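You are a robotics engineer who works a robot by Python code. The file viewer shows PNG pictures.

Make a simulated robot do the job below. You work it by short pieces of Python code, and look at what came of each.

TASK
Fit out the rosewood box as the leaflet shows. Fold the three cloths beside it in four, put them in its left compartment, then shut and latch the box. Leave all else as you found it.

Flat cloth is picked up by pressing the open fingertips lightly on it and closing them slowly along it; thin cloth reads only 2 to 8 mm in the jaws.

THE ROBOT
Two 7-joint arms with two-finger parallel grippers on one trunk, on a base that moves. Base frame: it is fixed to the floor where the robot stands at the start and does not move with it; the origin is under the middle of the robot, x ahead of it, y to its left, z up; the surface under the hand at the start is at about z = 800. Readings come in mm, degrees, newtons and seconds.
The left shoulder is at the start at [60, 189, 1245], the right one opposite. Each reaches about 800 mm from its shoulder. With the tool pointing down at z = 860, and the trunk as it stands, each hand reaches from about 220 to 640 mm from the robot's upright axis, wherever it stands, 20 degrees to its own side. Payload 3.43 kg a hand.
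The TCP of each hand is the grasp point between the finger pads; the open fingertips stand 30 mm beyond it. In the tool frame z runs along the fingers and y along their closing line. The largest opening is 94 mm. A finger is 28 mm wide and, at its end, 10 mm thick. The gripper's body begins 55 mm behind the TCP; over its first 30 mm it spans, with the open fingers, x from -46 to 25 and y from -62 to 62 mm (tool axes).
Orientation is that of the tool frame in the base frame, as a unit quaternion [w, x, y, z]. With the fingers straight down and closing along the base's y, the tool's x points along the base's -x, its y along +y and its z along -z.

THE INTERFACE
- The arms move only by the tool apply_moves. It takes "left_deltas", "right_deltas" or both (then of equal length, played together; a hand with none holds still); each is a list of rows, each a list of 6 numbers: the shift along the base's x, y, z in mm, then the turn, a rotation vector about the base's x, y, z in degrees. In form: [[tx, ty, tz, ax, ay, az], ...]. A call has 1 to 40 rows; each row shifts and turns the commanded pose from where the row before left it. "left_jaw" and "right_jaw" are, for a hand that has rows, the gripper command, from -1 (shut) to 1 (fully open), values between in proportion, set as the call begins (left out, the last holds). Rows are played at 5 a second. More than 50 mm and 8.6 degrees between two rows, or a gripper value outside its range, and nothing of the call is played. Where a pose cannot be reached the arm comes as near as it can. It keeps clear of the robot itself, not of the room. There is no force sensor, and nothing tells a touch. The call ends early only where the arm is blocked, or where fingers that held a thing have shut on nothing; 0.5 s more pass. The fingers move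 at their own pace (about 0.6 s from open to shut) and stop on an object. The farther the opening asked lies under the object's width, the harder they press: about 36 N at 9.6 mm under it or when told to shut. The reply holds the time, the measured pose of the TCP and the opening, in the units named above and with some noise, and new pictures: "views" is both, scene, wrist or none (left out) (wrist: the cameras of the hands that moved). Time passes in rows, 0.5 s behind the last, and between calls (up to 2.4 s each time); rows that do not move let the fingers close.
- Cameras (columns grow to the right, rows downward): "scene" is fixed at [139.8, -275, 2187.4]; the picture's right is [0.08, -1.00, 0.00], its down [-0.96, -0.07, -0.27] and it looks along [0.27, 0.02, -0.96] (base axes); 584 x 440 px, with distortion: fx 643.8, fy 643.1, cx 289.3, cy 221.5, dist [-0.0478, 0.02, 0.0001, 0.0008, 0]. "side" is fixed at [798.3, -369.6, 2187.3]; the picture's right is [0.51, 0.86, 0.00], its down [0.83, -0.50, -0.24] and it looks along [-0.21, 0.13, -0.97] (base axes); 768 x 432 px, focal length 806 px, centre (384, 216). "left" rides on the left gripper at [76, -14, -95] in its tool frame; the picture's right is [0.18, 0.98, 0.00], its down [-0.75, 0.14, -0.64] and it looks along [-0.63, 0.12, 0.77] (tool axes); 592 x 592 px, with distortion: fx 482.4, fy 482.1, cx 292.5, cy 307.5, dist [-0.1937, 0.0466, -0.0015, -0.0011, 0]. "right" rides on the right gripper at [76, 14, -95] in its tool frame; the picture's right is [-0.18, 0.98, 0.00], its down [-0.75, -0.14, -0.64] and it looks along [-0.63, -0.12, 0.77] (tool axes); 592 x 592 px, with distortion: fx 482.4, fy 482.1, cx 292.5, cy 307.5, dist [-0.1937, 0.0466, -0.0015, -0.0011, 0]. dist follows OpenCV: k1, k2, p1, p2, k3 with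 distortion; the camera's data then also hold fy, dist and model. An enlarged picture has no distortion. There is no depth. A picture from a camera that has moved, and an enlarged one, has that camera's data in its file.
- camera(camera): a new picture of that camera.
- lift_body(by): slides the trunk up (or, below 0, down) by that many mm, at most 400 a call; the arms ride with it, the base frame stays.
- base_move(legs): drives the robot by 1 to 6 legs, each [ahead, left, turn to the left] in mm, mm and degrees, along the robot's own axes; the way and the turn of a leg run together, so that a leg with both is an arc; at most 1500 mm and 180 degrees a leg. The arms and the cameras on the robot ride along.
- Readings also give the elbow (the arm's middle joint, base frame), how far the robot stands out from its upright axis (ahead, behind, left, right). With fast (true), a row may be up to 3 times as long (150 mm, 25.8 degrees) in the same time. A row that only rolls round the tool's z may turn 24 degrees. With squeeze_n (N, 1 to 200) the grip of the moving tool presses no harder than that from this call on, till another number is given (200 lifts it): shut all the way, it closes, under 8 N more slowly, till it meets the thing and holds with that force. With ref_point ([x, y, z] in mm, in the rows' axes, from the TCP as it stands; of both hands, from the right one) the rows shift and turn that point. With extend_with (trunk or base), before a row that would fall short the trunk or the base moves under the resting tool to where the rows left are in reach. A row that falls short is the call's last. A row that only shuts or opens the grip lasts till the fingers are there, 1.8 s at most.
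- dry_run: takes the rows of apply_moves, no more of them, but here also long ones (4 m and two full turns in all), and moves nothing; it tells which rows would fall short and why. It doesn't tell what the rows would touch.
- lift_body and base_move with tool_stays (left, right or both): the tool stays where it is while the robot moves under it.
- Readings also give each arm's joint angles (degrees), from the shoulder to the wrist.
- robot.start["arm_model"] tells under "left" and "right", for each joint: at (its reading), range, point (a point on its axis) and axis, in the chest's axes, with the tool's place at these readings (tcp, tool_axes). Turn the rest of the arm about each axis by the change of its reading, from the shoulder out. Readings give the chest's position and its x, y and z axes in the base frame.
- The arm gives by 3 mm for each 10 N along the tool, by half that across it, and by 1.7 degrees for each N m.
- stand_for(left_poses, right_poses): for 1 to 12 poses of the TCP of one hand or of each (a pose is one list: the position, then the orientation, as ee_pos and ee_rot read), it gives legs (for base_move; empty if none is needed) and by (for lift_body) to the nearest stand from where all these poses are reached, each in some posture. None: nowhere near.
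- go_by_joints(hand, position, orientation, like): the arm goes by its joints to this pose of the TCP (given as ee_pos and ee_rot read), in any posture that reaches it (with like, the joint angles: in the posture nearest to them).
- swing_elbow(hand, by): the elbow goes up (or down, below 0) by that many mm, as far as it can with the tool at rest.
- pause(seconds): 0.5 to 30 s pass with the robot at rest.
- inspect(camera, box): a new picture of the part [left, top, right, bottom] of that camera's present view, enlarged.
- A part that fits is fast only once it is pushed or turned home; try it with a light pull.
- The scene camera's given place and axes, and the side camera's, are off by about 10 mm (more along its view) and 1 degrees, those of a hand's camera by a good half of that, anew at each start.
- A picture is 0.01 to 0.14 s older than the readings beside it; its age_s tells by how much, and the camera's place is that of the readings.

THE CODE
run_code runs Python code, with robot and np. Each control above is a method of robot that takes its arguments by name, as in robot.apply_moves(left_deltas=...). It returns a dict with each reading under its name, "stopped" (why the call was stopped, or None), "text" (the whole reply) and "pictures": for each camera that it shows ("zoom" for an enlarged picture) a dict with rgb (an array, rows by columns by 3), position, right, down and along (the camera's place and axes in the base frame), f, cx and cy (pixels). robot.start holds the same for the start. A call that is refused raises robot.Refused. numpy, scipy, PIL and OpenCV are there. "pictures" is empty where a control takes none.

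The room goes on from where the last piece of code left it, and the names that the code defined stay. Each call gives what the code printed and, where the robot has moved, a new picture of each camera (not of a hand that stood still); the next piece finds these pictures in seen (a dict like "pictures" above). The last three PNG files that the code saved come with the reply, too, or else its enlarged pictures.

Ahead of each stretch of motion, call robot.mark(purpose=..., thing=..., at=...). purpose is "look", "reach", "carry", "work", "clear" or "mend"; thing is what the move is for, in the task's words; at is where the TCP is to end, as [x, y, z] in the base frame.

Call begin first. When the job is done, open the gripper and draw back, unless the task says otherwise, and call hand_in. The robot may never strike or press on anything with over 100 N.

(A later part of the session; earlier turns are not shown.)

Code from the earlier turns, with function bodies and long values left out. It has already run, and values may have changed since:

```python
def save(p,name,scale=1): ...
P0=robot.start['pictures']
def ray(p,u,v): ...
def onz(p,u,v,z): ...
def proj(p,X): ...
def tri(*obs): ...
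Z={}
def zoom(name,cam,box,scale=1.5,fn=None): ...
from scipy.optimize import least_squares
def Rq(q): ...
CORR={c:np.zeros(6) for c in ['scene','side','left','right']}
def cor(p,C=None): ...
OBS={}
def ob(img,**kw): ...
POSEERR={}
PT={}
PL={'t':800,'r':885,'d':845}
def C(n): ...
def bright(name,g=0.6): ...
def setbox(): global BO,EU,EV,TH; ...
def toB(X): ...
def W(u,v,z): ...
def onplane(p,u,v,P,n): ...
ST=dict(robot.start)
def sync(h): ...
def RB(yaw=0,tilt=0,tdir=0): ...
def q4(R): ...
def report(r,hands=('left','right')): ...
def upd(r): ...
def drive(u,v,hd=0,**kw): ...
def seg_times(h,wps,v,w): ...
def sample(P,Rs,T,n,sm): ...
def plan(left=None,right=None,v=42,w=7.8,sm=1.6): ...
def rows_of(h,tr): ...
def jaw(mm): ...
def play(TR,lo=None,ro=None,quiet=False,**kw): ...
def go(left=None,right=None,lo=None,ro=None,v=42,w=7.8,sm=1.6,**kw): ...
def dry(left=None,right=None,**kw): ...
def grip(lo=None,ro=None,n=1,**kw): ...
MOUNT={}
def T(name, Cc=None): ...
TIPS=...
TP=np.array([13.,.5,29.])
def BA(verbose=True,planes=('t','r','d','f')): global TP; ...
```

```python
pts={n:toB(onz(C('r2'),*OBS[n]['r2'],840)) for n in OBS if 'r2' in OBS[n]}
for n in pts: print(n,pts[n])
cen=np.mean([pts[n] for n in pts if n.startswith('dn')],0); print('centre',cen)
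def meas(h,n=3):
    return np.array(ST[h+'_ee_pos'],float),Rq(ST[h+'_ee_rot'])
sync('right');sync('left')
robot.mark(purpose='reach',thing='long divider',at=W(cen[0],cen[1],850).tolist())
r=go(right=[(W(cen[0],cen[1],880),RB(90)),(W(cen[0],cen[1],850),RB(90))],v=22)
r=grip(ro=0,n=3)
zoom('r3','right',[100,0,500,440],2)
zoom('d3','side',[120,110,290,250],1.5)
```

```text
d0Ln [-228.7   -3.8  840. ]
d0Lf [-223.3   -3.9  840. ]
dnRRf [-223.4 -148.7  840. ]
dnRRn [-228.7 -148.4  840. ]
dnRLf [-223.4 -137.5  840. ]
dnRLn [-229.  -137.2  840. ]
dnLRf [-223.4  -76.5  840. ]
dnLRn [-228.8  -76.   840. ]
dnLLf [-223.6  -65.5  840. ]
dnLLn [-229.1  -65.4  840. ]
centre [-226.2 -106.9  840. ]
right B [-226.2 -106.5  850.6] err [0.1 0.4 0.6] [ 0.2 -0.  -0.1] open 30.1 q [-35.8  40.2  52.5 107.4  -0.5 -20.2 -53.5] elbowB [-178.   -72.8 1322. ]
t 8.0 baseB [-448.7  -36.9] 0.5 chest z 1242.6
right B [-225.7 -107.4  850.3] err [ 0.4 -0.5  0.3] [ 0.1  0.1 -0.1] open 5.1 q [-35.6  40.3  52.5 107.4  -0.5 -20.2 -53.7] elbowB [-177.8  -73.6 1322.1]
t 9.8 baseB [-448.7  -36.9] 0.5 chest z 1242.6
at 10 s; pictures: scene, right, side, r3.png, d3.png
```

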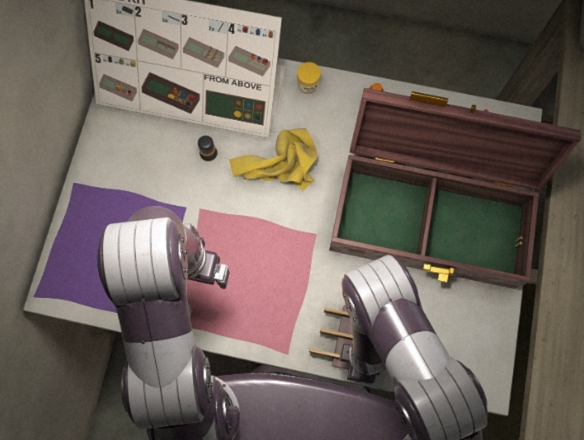

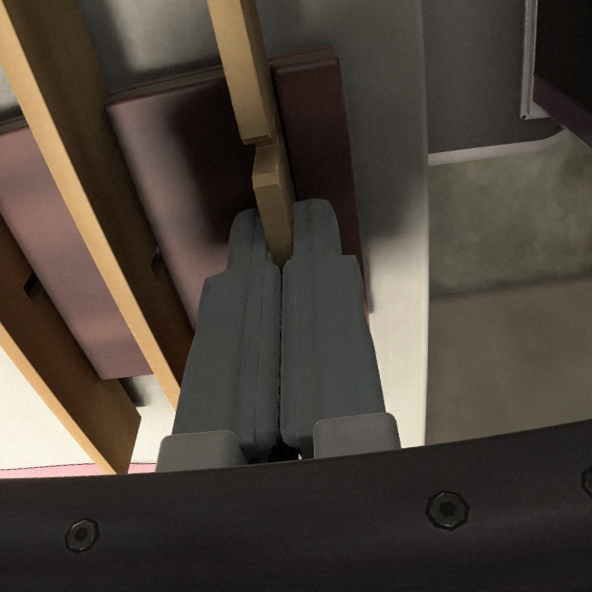

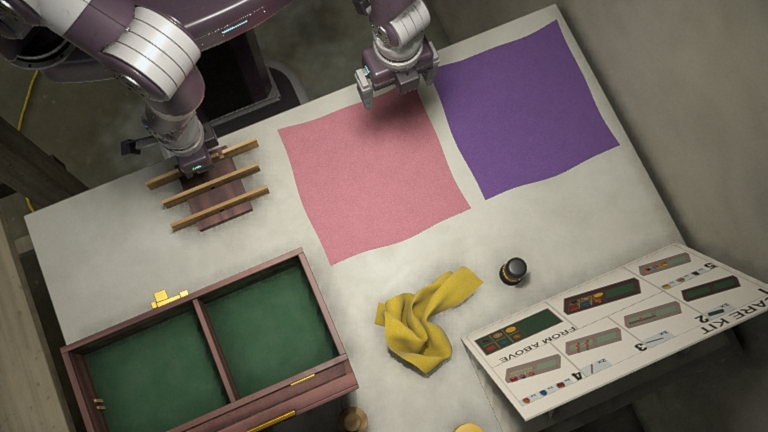

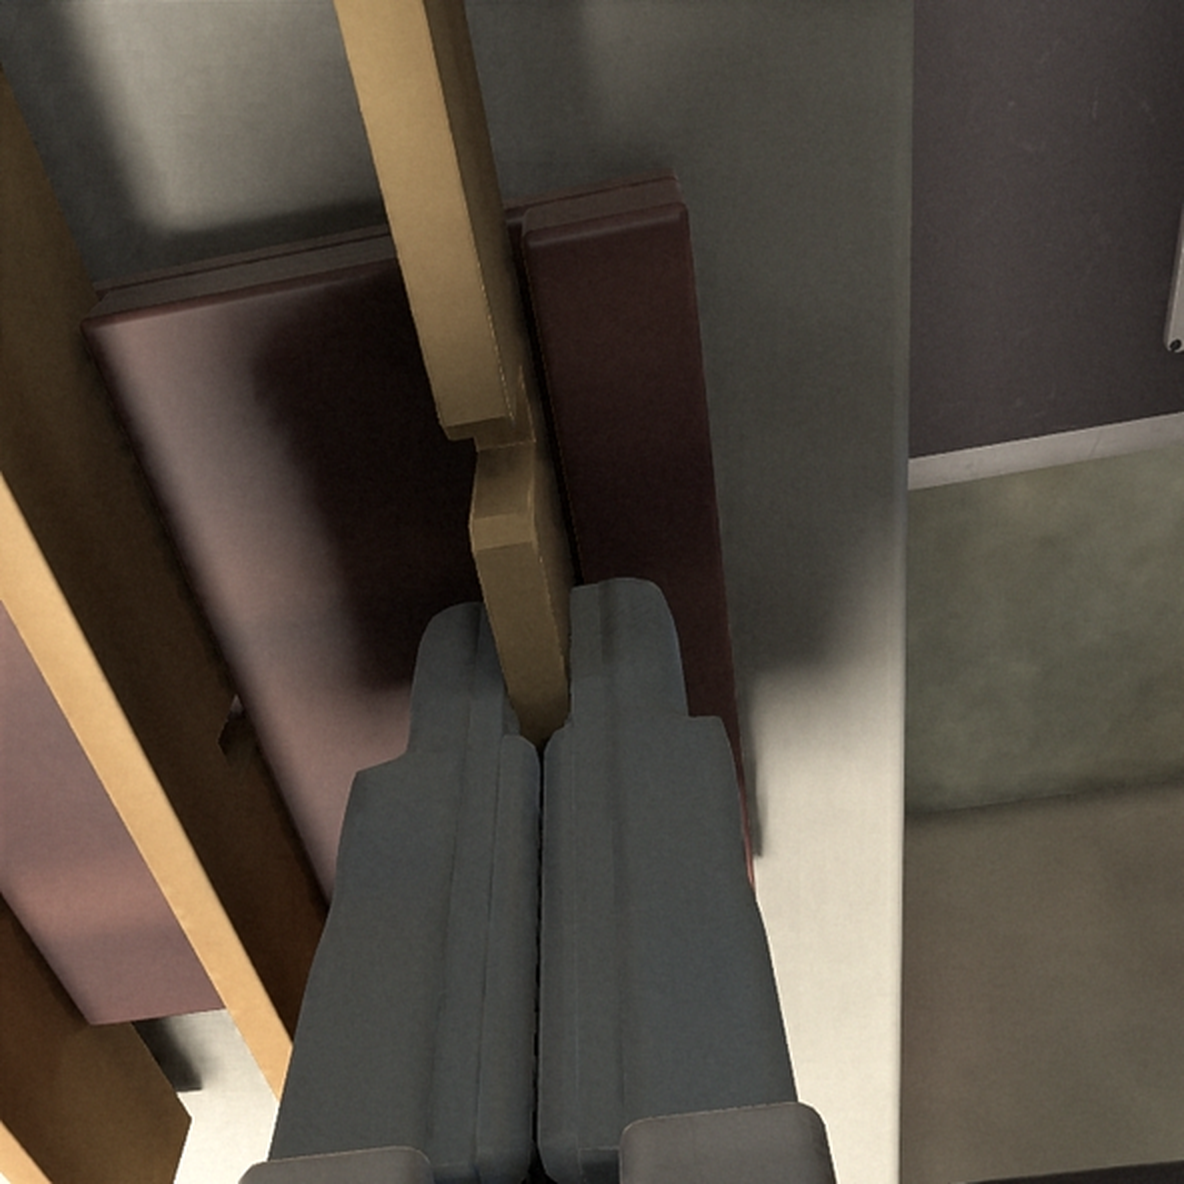

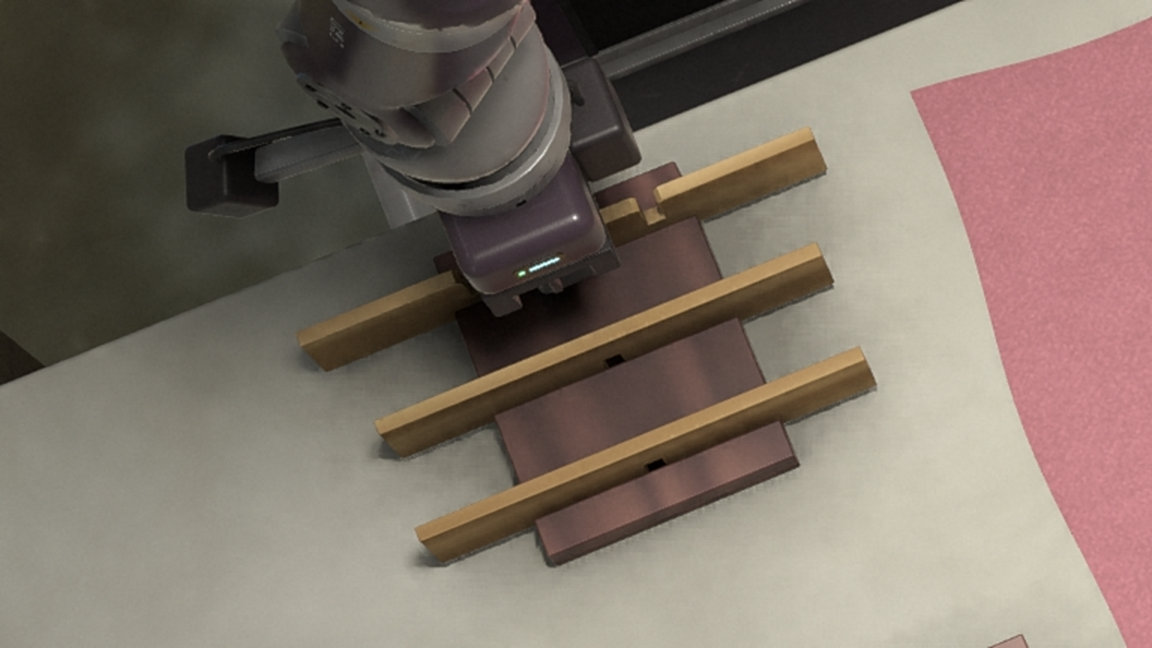

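```python
print({n:toB(PT[n]) for n in ('mBR','mFR','riBR','riFR')})
print([toB(onplane(C('r3'),*uv,W(-225.9+du,0,0),EU)) for uv,du in (((441,426),2.6),((510,417),-2.6),((473,549),2.6),((537,542),-2.6))])
print([onplane(T('r3'),*uv,[0,y,0],np.array([0,1.,0])) for uv,y in (((441,426),-2.6),((510,417),2.6),((473,549),-2.6),((537,542),2.6))])
Rw=[(W(cen[0],cen[1],875),RB(90),15),(W(cen[0]+2,cen[1],902),RB(90),25),(W(-150,-140,945),RB(90)),(W(0,-270,955),RB(90)),(W(99.6,-302.3,948),RB(90)),(W(99.6,-302.3,936),RB(90),15)]
d=dry(right=Rw)
if 'every row' in d['text']:
    robot.mark(purpose='carry',thing='long divider',at=W(99.6,-302.3,850).tolist())
    r=go(right=Rw)
    zoom('r4','right',[0,0,592,592],2)
    zoom('s4','scene',[415,190,545,288],2)
    zoom('d4','side',[60,320,260,432],1.5)
```

```text
{'mBR': array([ 188.6, -197.1,  873.7]), 'mFR': array([  10.9, -193.9,  887. ]), 'riBR': array([ 188.9, -407.6,  883.5]), 'riFR': array([   9.8, -408.7,  883.4])}
[array([-223.3, -150. ,  843.2]), array([-228.5, -148.2,  838.9]), array([-223.3, -138.7,  842.6]), array([-228.5, -136.3,  838.3])]
[array([41.2, -2.6,  8.3]), array([39.2,  2.6, 13.1]), array([29.8, -2.6,  8.9]), array([27.2,  2.6, 13.6])]
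every row is in reach
right B [  99.7 -302.4  936.6] err [ 0.  -0.1  0.6] [ 0.4  0.1 -0. ] open 5.1 q [  9.4  67.2  -0.8  77.7   0.6  35.9 -99.7] elbowB [ -85.6 -273.9 1342. ]
t 14.9 baseB [-448.7  -36.9] 0.5 chest z 1248.8
at 15 s; pictures: scene, right, side, r4.png, s4.png, d4.png
```

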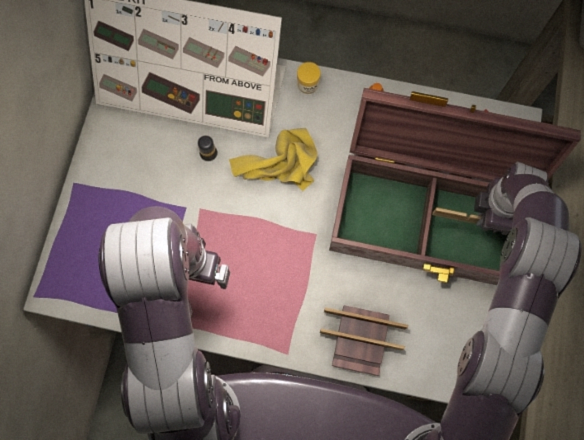

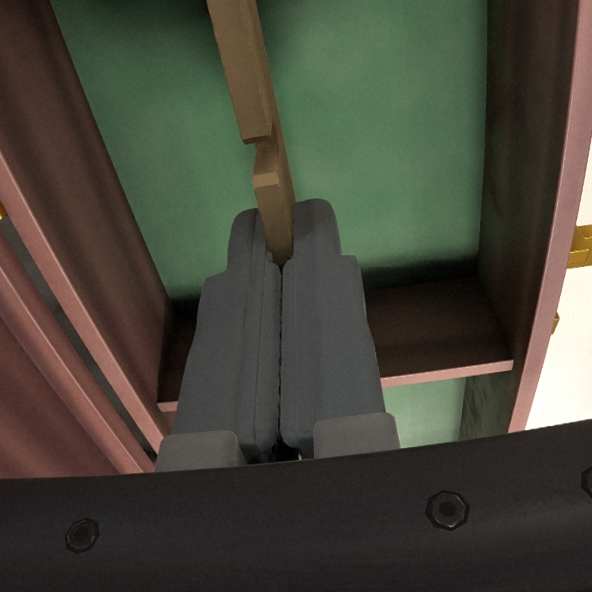

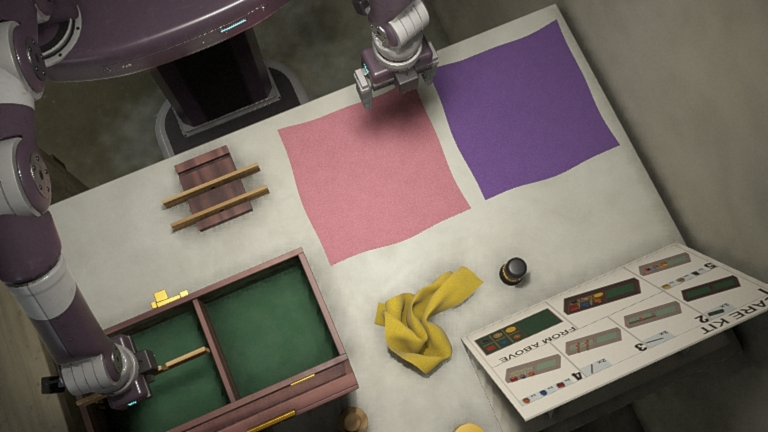

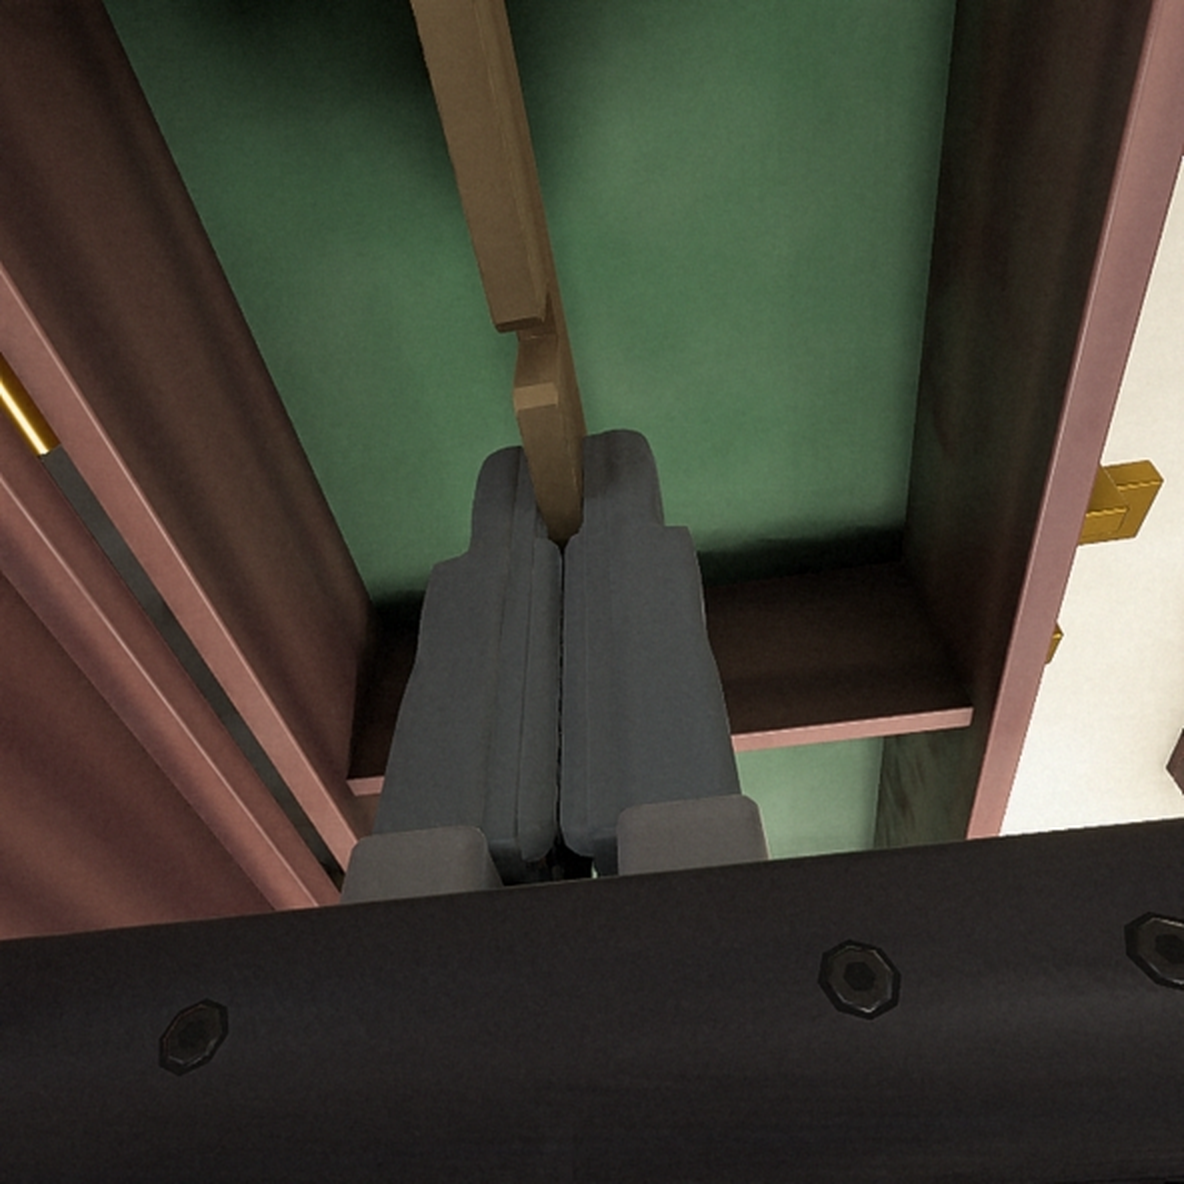

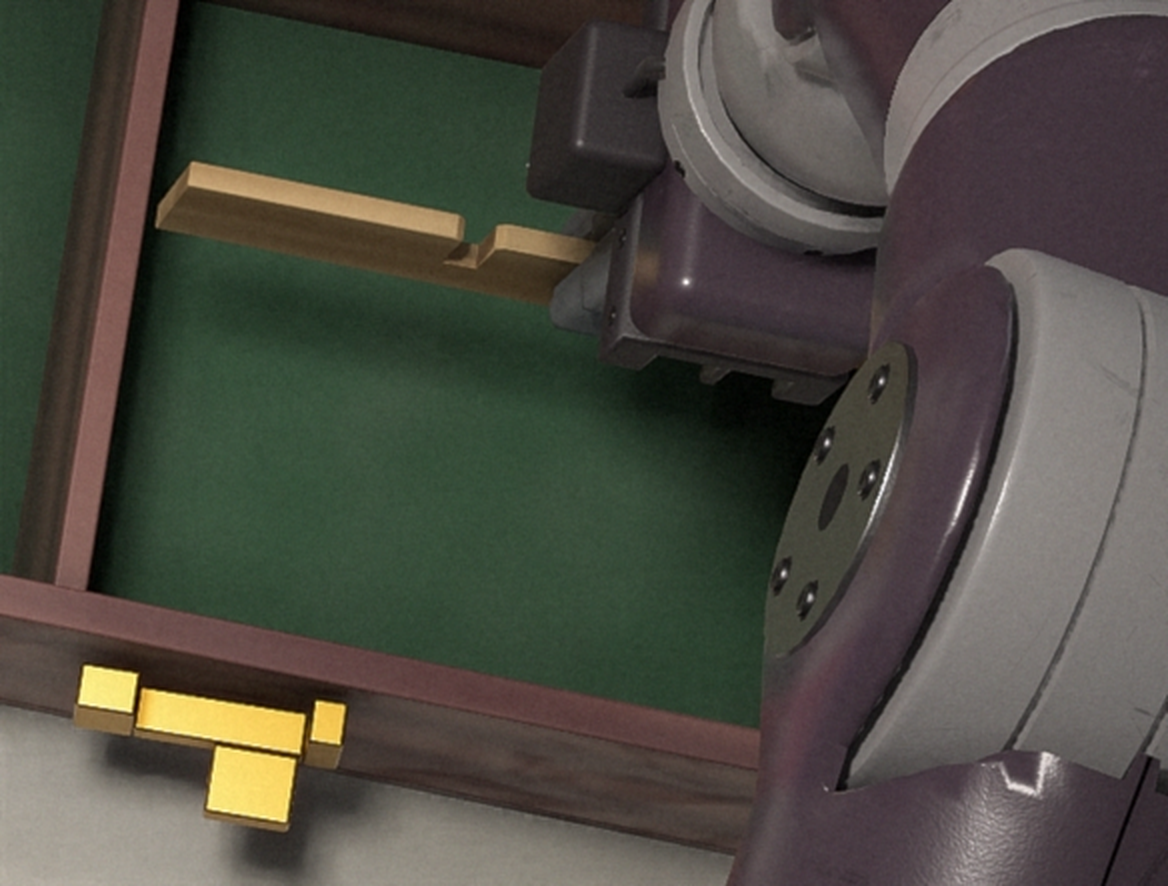

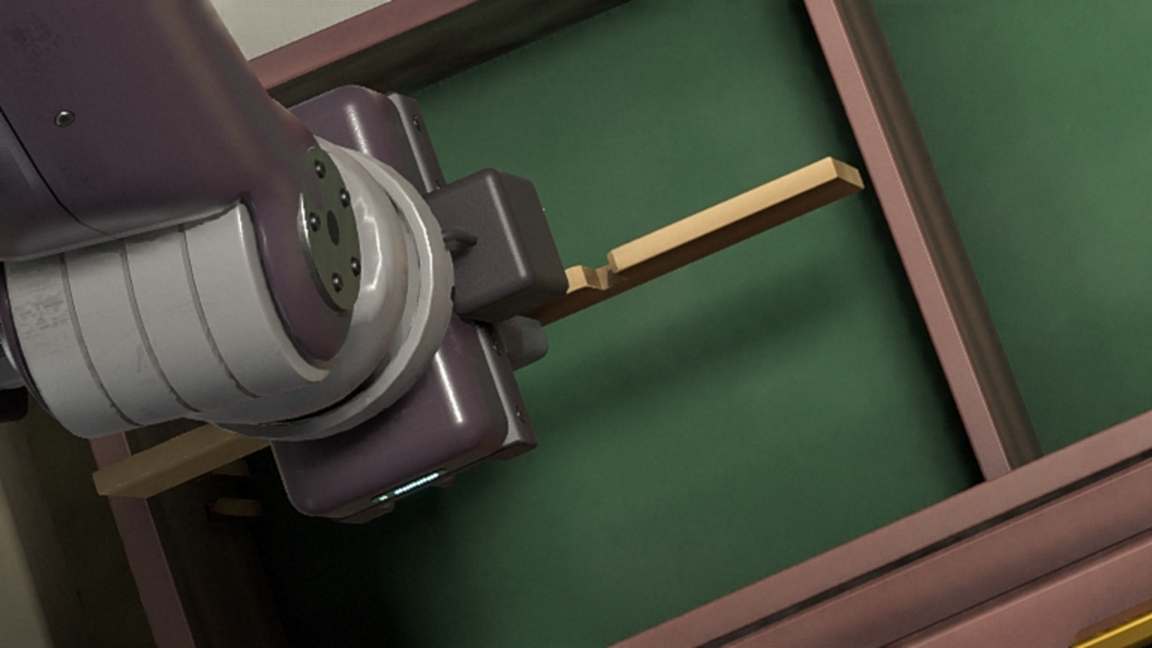

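```python
def tb(*o): 
    X,e=tri(*[(C(n),u,v) for n,u,v in o]); return toB(X),e
def zb(n,u,v,z): return toB(onz(C(n),u,v,z))
print('Ltopfar',tb(('s4',191,161),('d4',838,177)),'Ltopnear',tb(('s4',188,182),('d4',830,156)))
print('Lbotfar',tb(('s4',158,207),('d4',864,187)),'Lbotnear',tb(('s4',155,228),('d4',856,167)))
for z in (924,926,928): print(z,zb('d4',93,474,z),zb('d4',100,494,z),zb('d4',143,498,z-36))
print('mid wall',zb('s4',178,0,874),zb('s4',87,591,874),zb('d4',804,0,874),zb('d4',986,481,874))
print('r4 mid',[zb('r4',*uv,874) for uv in ((971,707),(348,780),(970,725),(355,797))])
print('r4 rim',[zb('r4',*uv,883.5) for uv in ((1149,0),(968,835),(0,262),(358,838))])
print('right wall',zb('d4',123,432,883.5),zb('d4',193,647,883.5))
zoom('d4b','side',[68,380,132,416],1.3); bright('d4b',.6)
```

```text
Ltopfar (array([ 103.3, -197. ,  927.7]), [0.0, 0.0]) Ltopnear (array([  97.4, -196.7,  929.5]), [0.0, 0.0])
Lbotfar (array([ 102.8, -197.1,  892.5]), [0.0, 0.0]) Lbotnear (array([  97. , -196.9,  893.9]), [0.1, 0.1])
924 [  97.5 -406.3  924. ] [ 103.2 -406.2  924. ] [ 102.9 -407.5  888. ]
926 [  97.9 -405.6  926. ] [ 103.6 -405.5  926. ] [ 103.2 -406.9  890. ]
928 [  98.2 -404.9  928. ] [ 103.9 -404.8  928. ] [ 103.5 -406.3  892. ]
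mid wall [ 162.3 -197.1  874. ] [  11.7 -197.7  874. ] [  43.7 -197.4  874. ] [ 188.6 -197.1  874. ]
r4 mid [array([  10.3, -200.8,  874. ]), array([ 186.2, -201.2,  874. ]), array([   9.6, -193.3,  874. ]), array([ 187. , -193.1,  874. ])]
r4 rim [array([   9.9, -356. ,  883.5]), array([   8.5, -154.4,  883.5]), array([ 187.1, -352.5,  883.5]), array([ 186.8, -185.8,  883.5])]
right wall [  83.1 -408.5  883.5] [ 145.2 -408.8  883.5]
at 15 s; pictures: d4b.png
```

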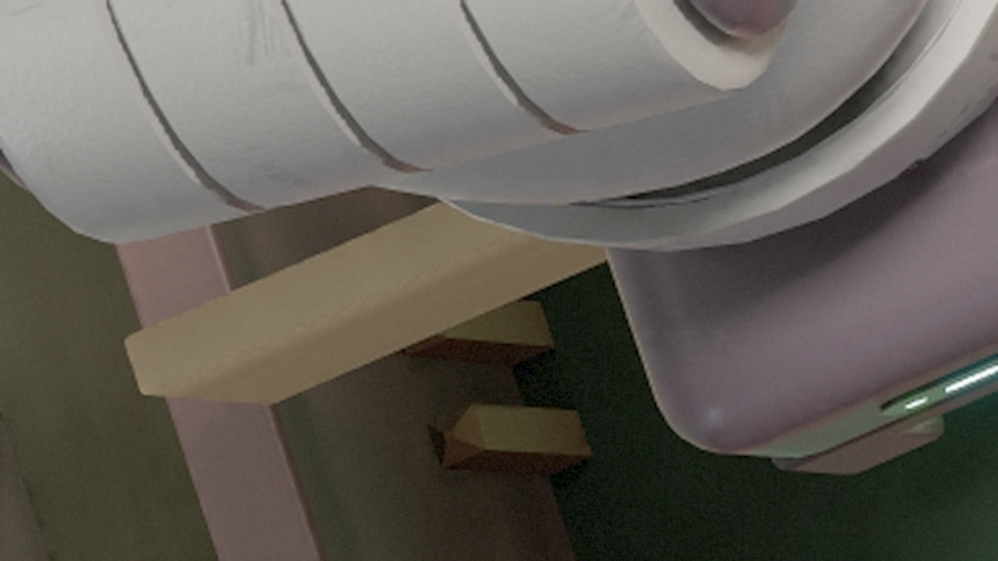

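```python
u0,v0=98.9,-304.3
r=go(right=[(W(u0,v0,932),RB(89.9),8),(W(u0,v0,912),RB(89.9),10)])
if abs(r['right_ee_pos'][2]-912)<1.6:
    r=go(right=[(W(u0,v0,886),RB(89.9),12)])
zoom('s5','scene',[415,190,480,239],1.5)
zoom('d5','side',[80,330,230,414],1.5); bright('d5',.7)
```

```text
right B [  98.4 -304.7  912.9] err [-0.6 -0.4  0.9] [0.4 0.2 0.1] open 5.1 q [   9.7   70.3   -0.1   75.6    0.7   34.3 -100. ] elbowB [ -81.3 -276.6 1324. ]
t 16.2 baseB [-448.7  -36.9] 0.5 chest z 1248.8
right B [  98.3 -304.2  886.6] err [-0.6  0.1  0.6] [0.4 0.2 0.1] open 5.1 q [   9.6   74.2    0.4   72.5    0.7   33.1 -100. ] elbowB [ -77.2 -276.9 1300.9]
t 17.4 baseB [-448.7  -36.9] 0.5 chest z 1248.8
at 17 s; pictures: scene, right, side, s5.png, d5.png
```

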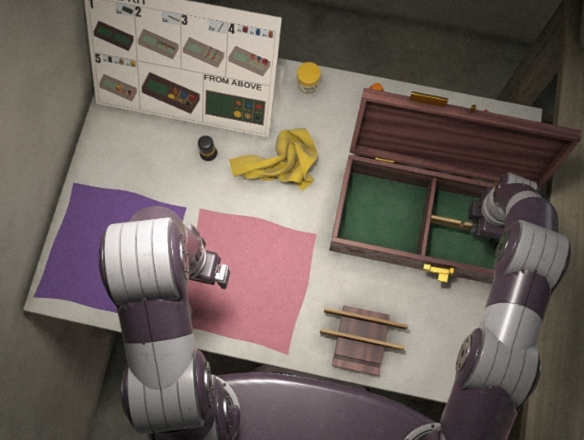

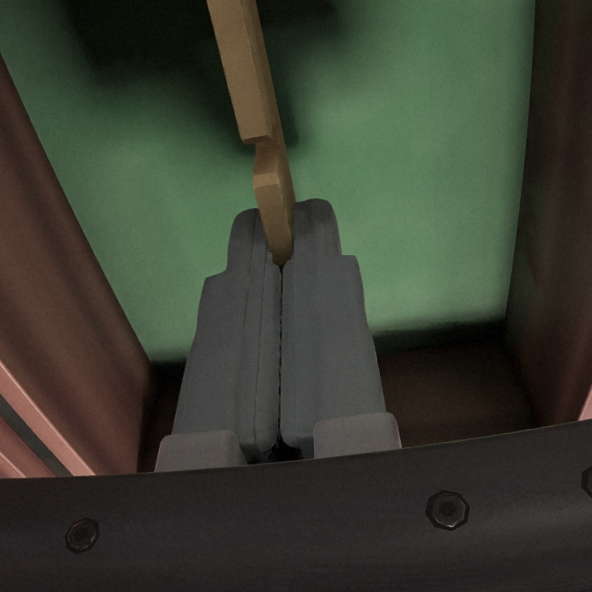

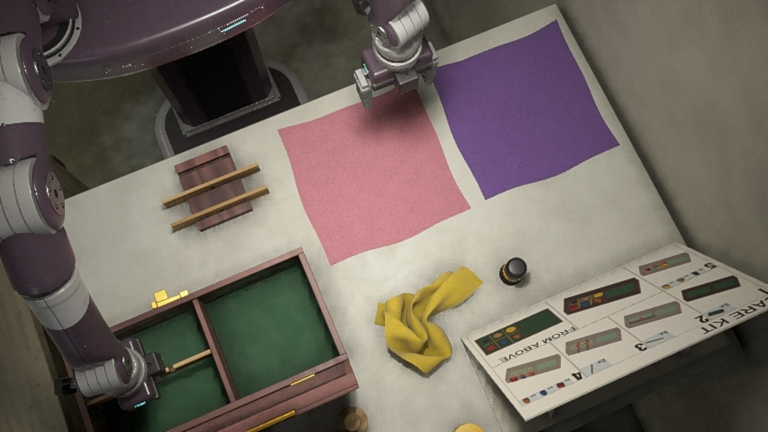

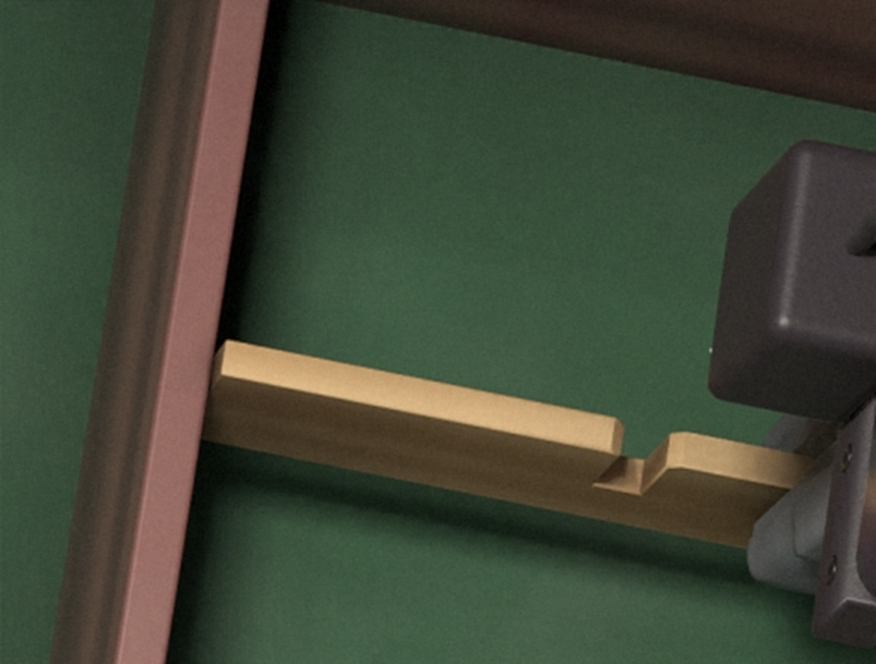

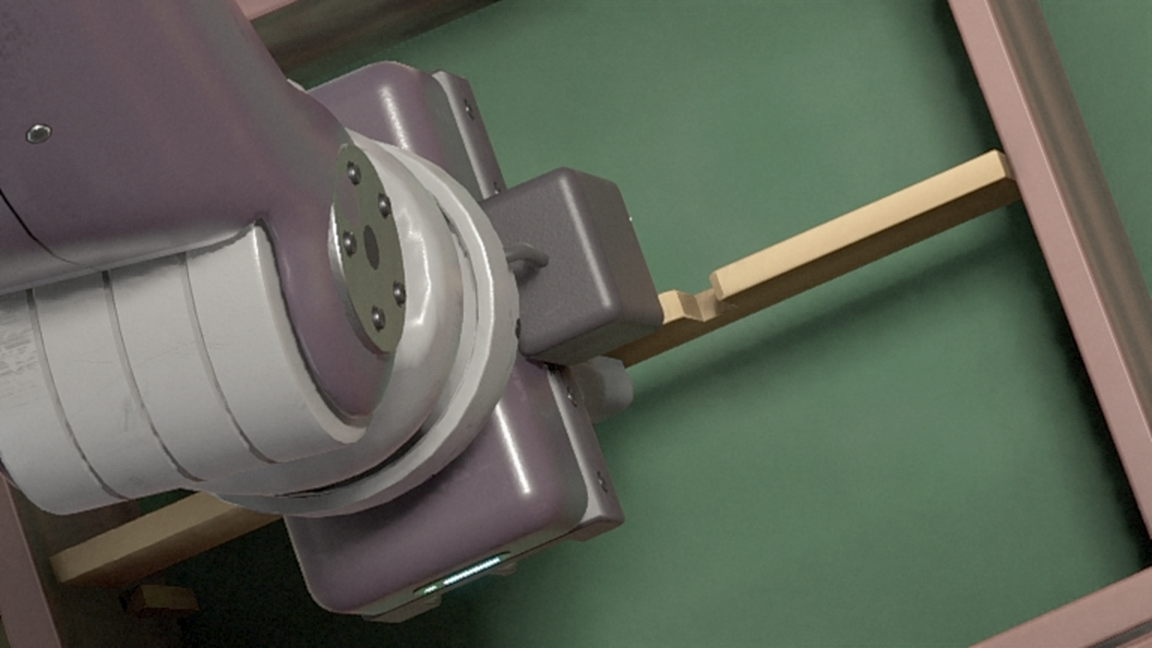

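```python
a=tb(('s5',226,340),('d5',1007,176));b=tb(('s5',222,373),('d5',996,149)); print(a,b)
zz=(a[0][2]+b[0][2])/2
print(zb('d5',50,559,zz),zb('d5',59,583,zz))
r=go(right=[(W(u0+.4,v0,868),RB(89.9),7)])
if abs(r['right_ee_pos'][2]-868)<2:
    r=go(right=[(W(u0+.4,v0,850),RB(89.9),8),(W(u0+.4,v0,845),RB(89.9),3)])
zoom('s6','scene',[415,190,480,239],1.5)
zoom('d6','side',[80,330,230,414],1.5); bright('d6',.7)
```

```text
(array([ 102.2, -198.5,  877.2]), [0.2, 0.2]) (array([  96.2, -198.4,  878.5]), [0.2, 0.2])
[  97.3 -406.7  877.8] [ 102.7 -406.5  877.8]
right B [  98.7 -304.   868.5] err [-0.6  0.4  0.5] [0.4 0.1 0.1] open 5.1 q [   9.6   77.1    0.5   70.     0.7   32.5 -100. ] elbowB [ -75.2 -276.6 1284.9]
t 18.8 baseB [-448.7  -36.9] 0.5 chest z 1248.8
right B [  98.9 -304.3  850.3] err [-0.4  0.1  5.3] [0.4 0.2 0.1] open 5.1 q [   9.7   80.7    0.3   66.4    0.7   32.7 -100. ] elbowB [ -73.  -277.3 1265. ]
t 20.3 baseB [-448.7  -36.9] 0.5 chest z 1248.9
at 20 s; pictures: scene, right, side, s6.png, d6.png
```

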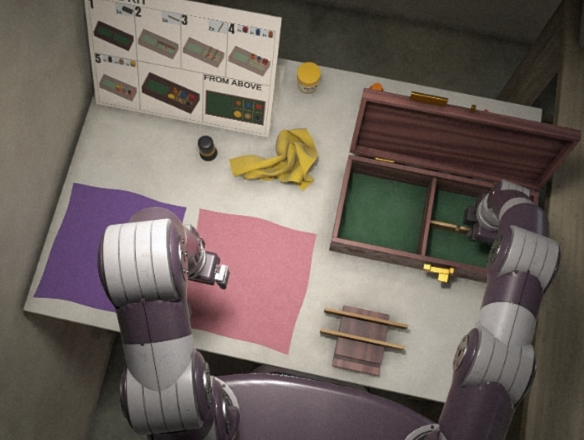

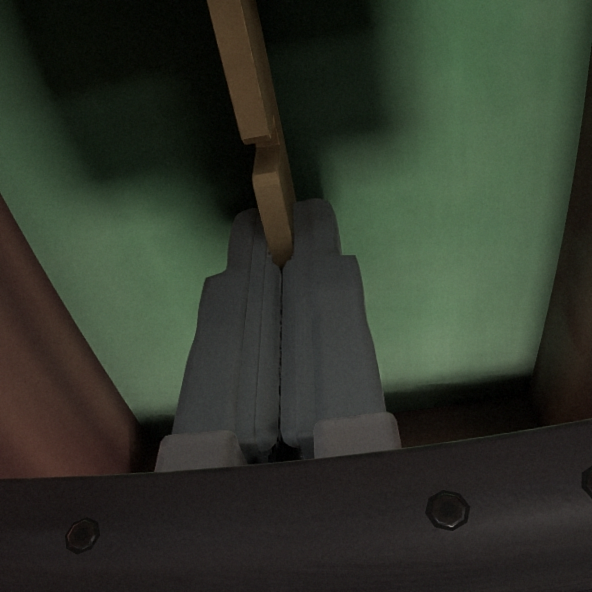

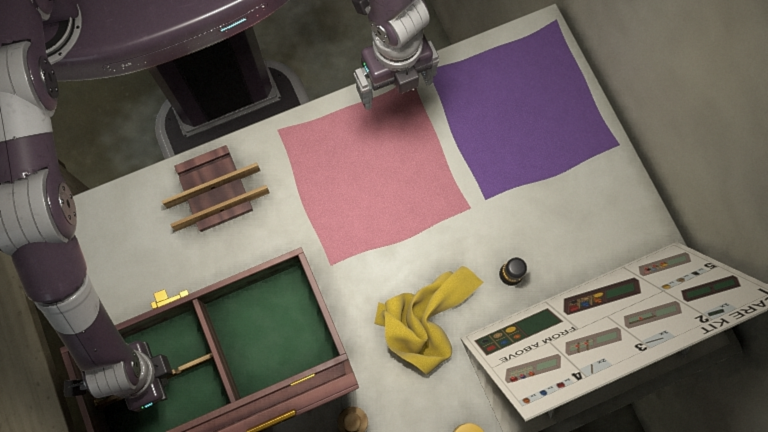

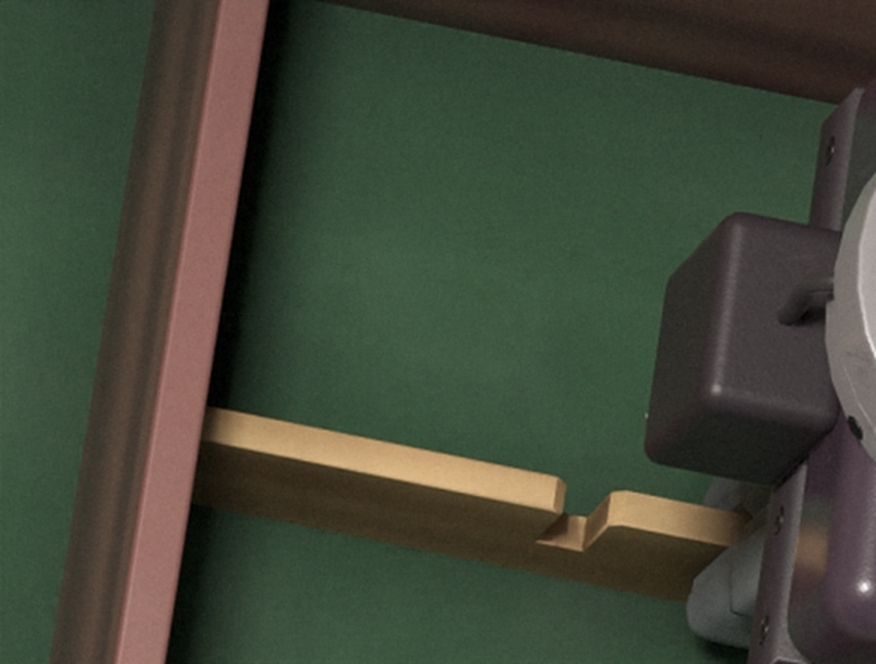

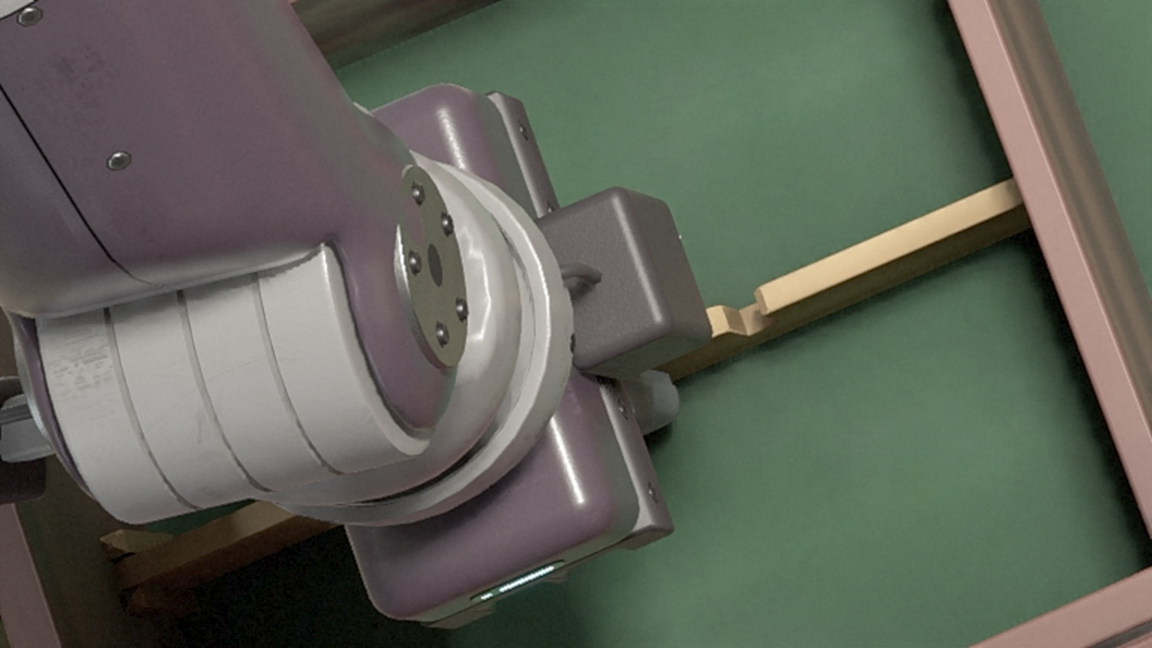

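```python
print(tb(('s6',557,477),('d6',769,313)),tb(('s6',552,510),('d6',759,287)))
robot.mark(purpose='work',thing='long divider',at=W(u0+.4,v0,852.5).tolist())
r=go(right=[(W(u0+.4,v0,852.5),RB(89.9),4)])
zoom('s7','scene',[415,190,480,239],1.5)
```

```text
(array([ 103.1, -261.3,  839.6]), [0.0, 0.0]) (array([  97.2, -261.2,  840.2]), [0.1, 0.1])
right B [  99.  -304.9  853.1] err [-0.4 -0.5  0.6] [0.4 0.2 0.1] open 5.1 q [   9.7   79.7    0.6   67.5    0.7   32.3 -100. ] elbowB [ -74.3 -277.6 1270. ]
t 21.6 baseB [-448.7  -36.9] 0.5 chest z 1248.7
at 22 s; pictures: scene, side, s7.png
```

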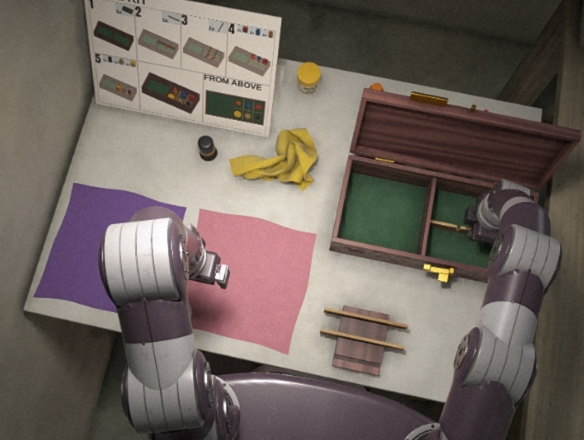

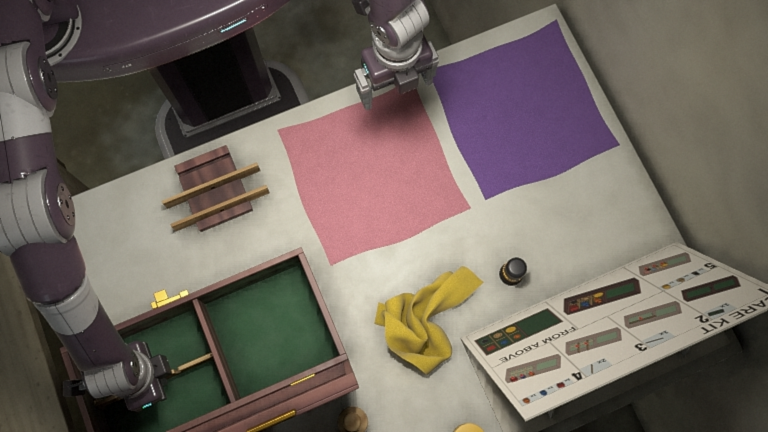

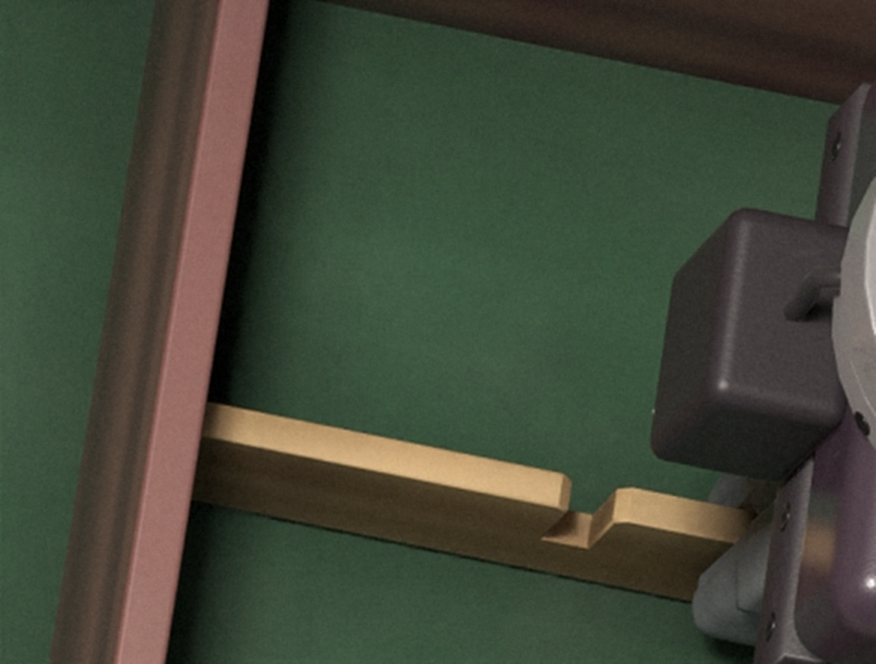

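```python
r=go(right=[(W(u0+.4,v0,840.5),RB(89.9),5)])
print(r['right_ee_pos'])
zoom('s8a','scene',[415,190,480,239],1.5)
r=go(right=[(W(u0+.4,v0,852),RB(89.9),6)])
zoom('s8','scene',[415,190,480,239],1.5)
```

```text
right B [  98.9 -304.6  850. ] err [-0.5 -0.2  9.5] [0.4 0.1 0.1] open 5.1 q [   9.7   81.     0.4   65.8    0.7   33.  -100. ] elbowB [ -72.8 -278.3 1264.1]
t 22.5 baseB [-448.7  -36.9] 0.5 chest z 1249.1
[536.6, -655.5, 850.0]
right B [  98.9 -305.   852.2] err [-0.5 -0.6  0.2] [0.4 0.2 0.1] open 5.1 q [   9.7   79.8    0.8   67.2    0.7   32.4 -100. ] elbowB [ -74.1 -277.3 1268.9]
t 23.7 baseB [-448.6  -36.8] 0.5 chest z 1248.8
at 24 s; pictures: scene, side, s8a.png, s8.png
```

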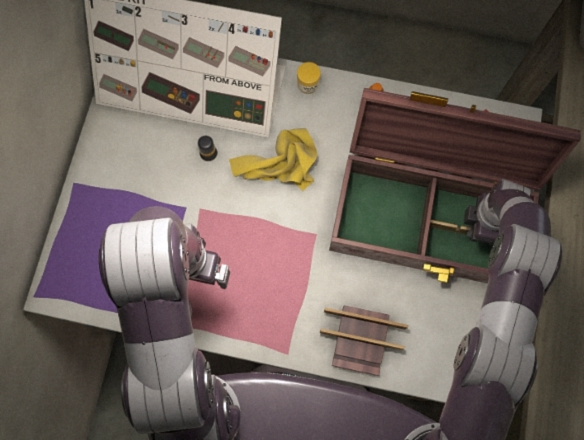

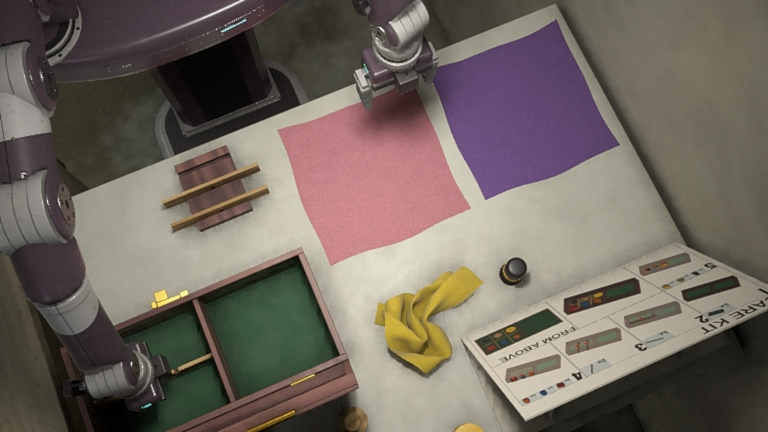

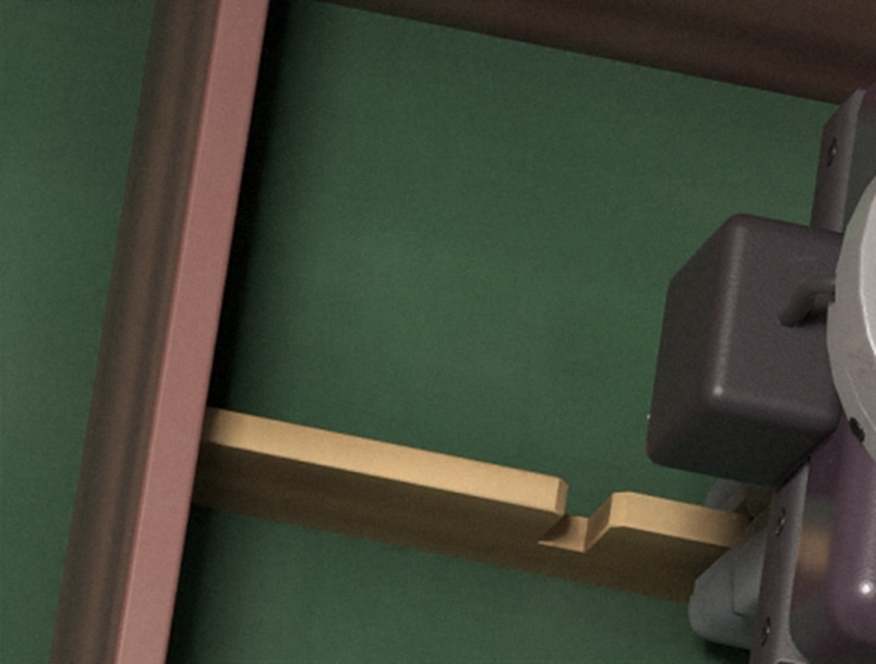

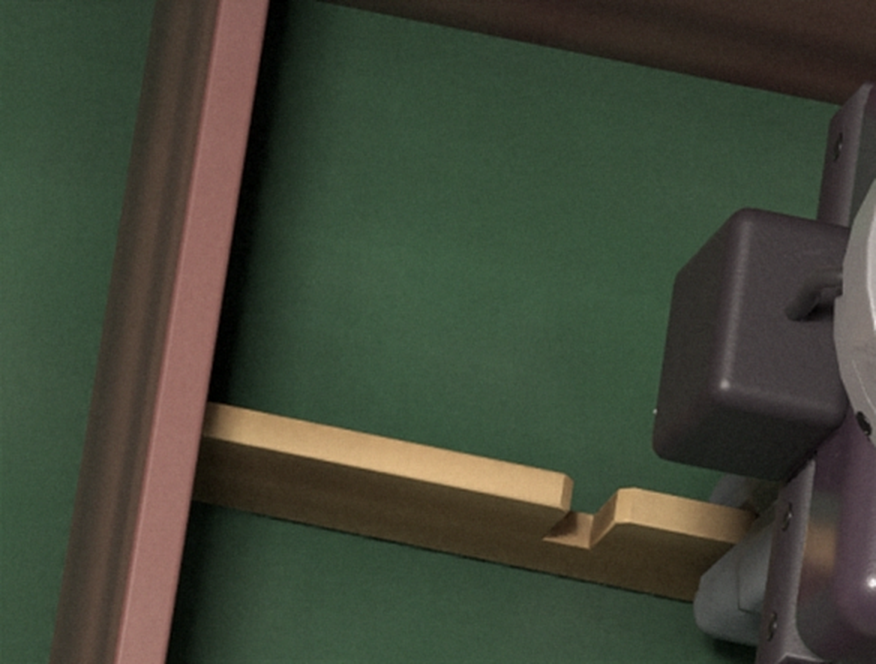

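```python
r=go(right=[(W(u0+.4,v0+.3,848),RB(89.9),5)])
robot.mark(purpose='clear',thing='long divider',at=W(95,-300,935).tolist())
r=grip(ro=30,n=1)
r=go(right=[(W(u0,v0,890),RB(90),25),(W(90,-298,932),RB(90))])
zoom('r9','right',[100,0,500,440],2); bright('r9',.7)
```

```text
right B [  98.7 -304.3  850.2] err [-0.6 -0.2  2.2] [0.4 0.2 0.1] open 5.1 q [   9.6   80.2    0.8   66.8    0.7   32.3 -100. ] elbowB [ -73.1 -277.1 1267. ]
t 24.5 baseB [-448.7  -36.9] 0.5 chest z 1249.0
right B [  99.2 -304.5  848.1] err [-0.1 -0.5  0.1] [0.4 0.2 0.1] open 30.1 q [   9.7   80.5    0.8   66.5    0.7   32.4 -100. ] elbowB [ -73.1 -277.2 1265. ]
t 25.1 baseB [-448.7  -36.9] 0.5 chest z 1248.8
right B [  89.1 -297.5  932.9] err [-0.8  0.6  0.9] [ 0.2  0.1 -0. ] open 30.1 q [  9.   64.8   2.4  79.5   0.6  33.4 -99.3] elbowB [ -88.  -271.2 1345.9]
t 26.5 baseB [-448.7  -36.9] 0.5 chest z 1248.9
at 27 s; pictures: scene, right, side, r9.png
```

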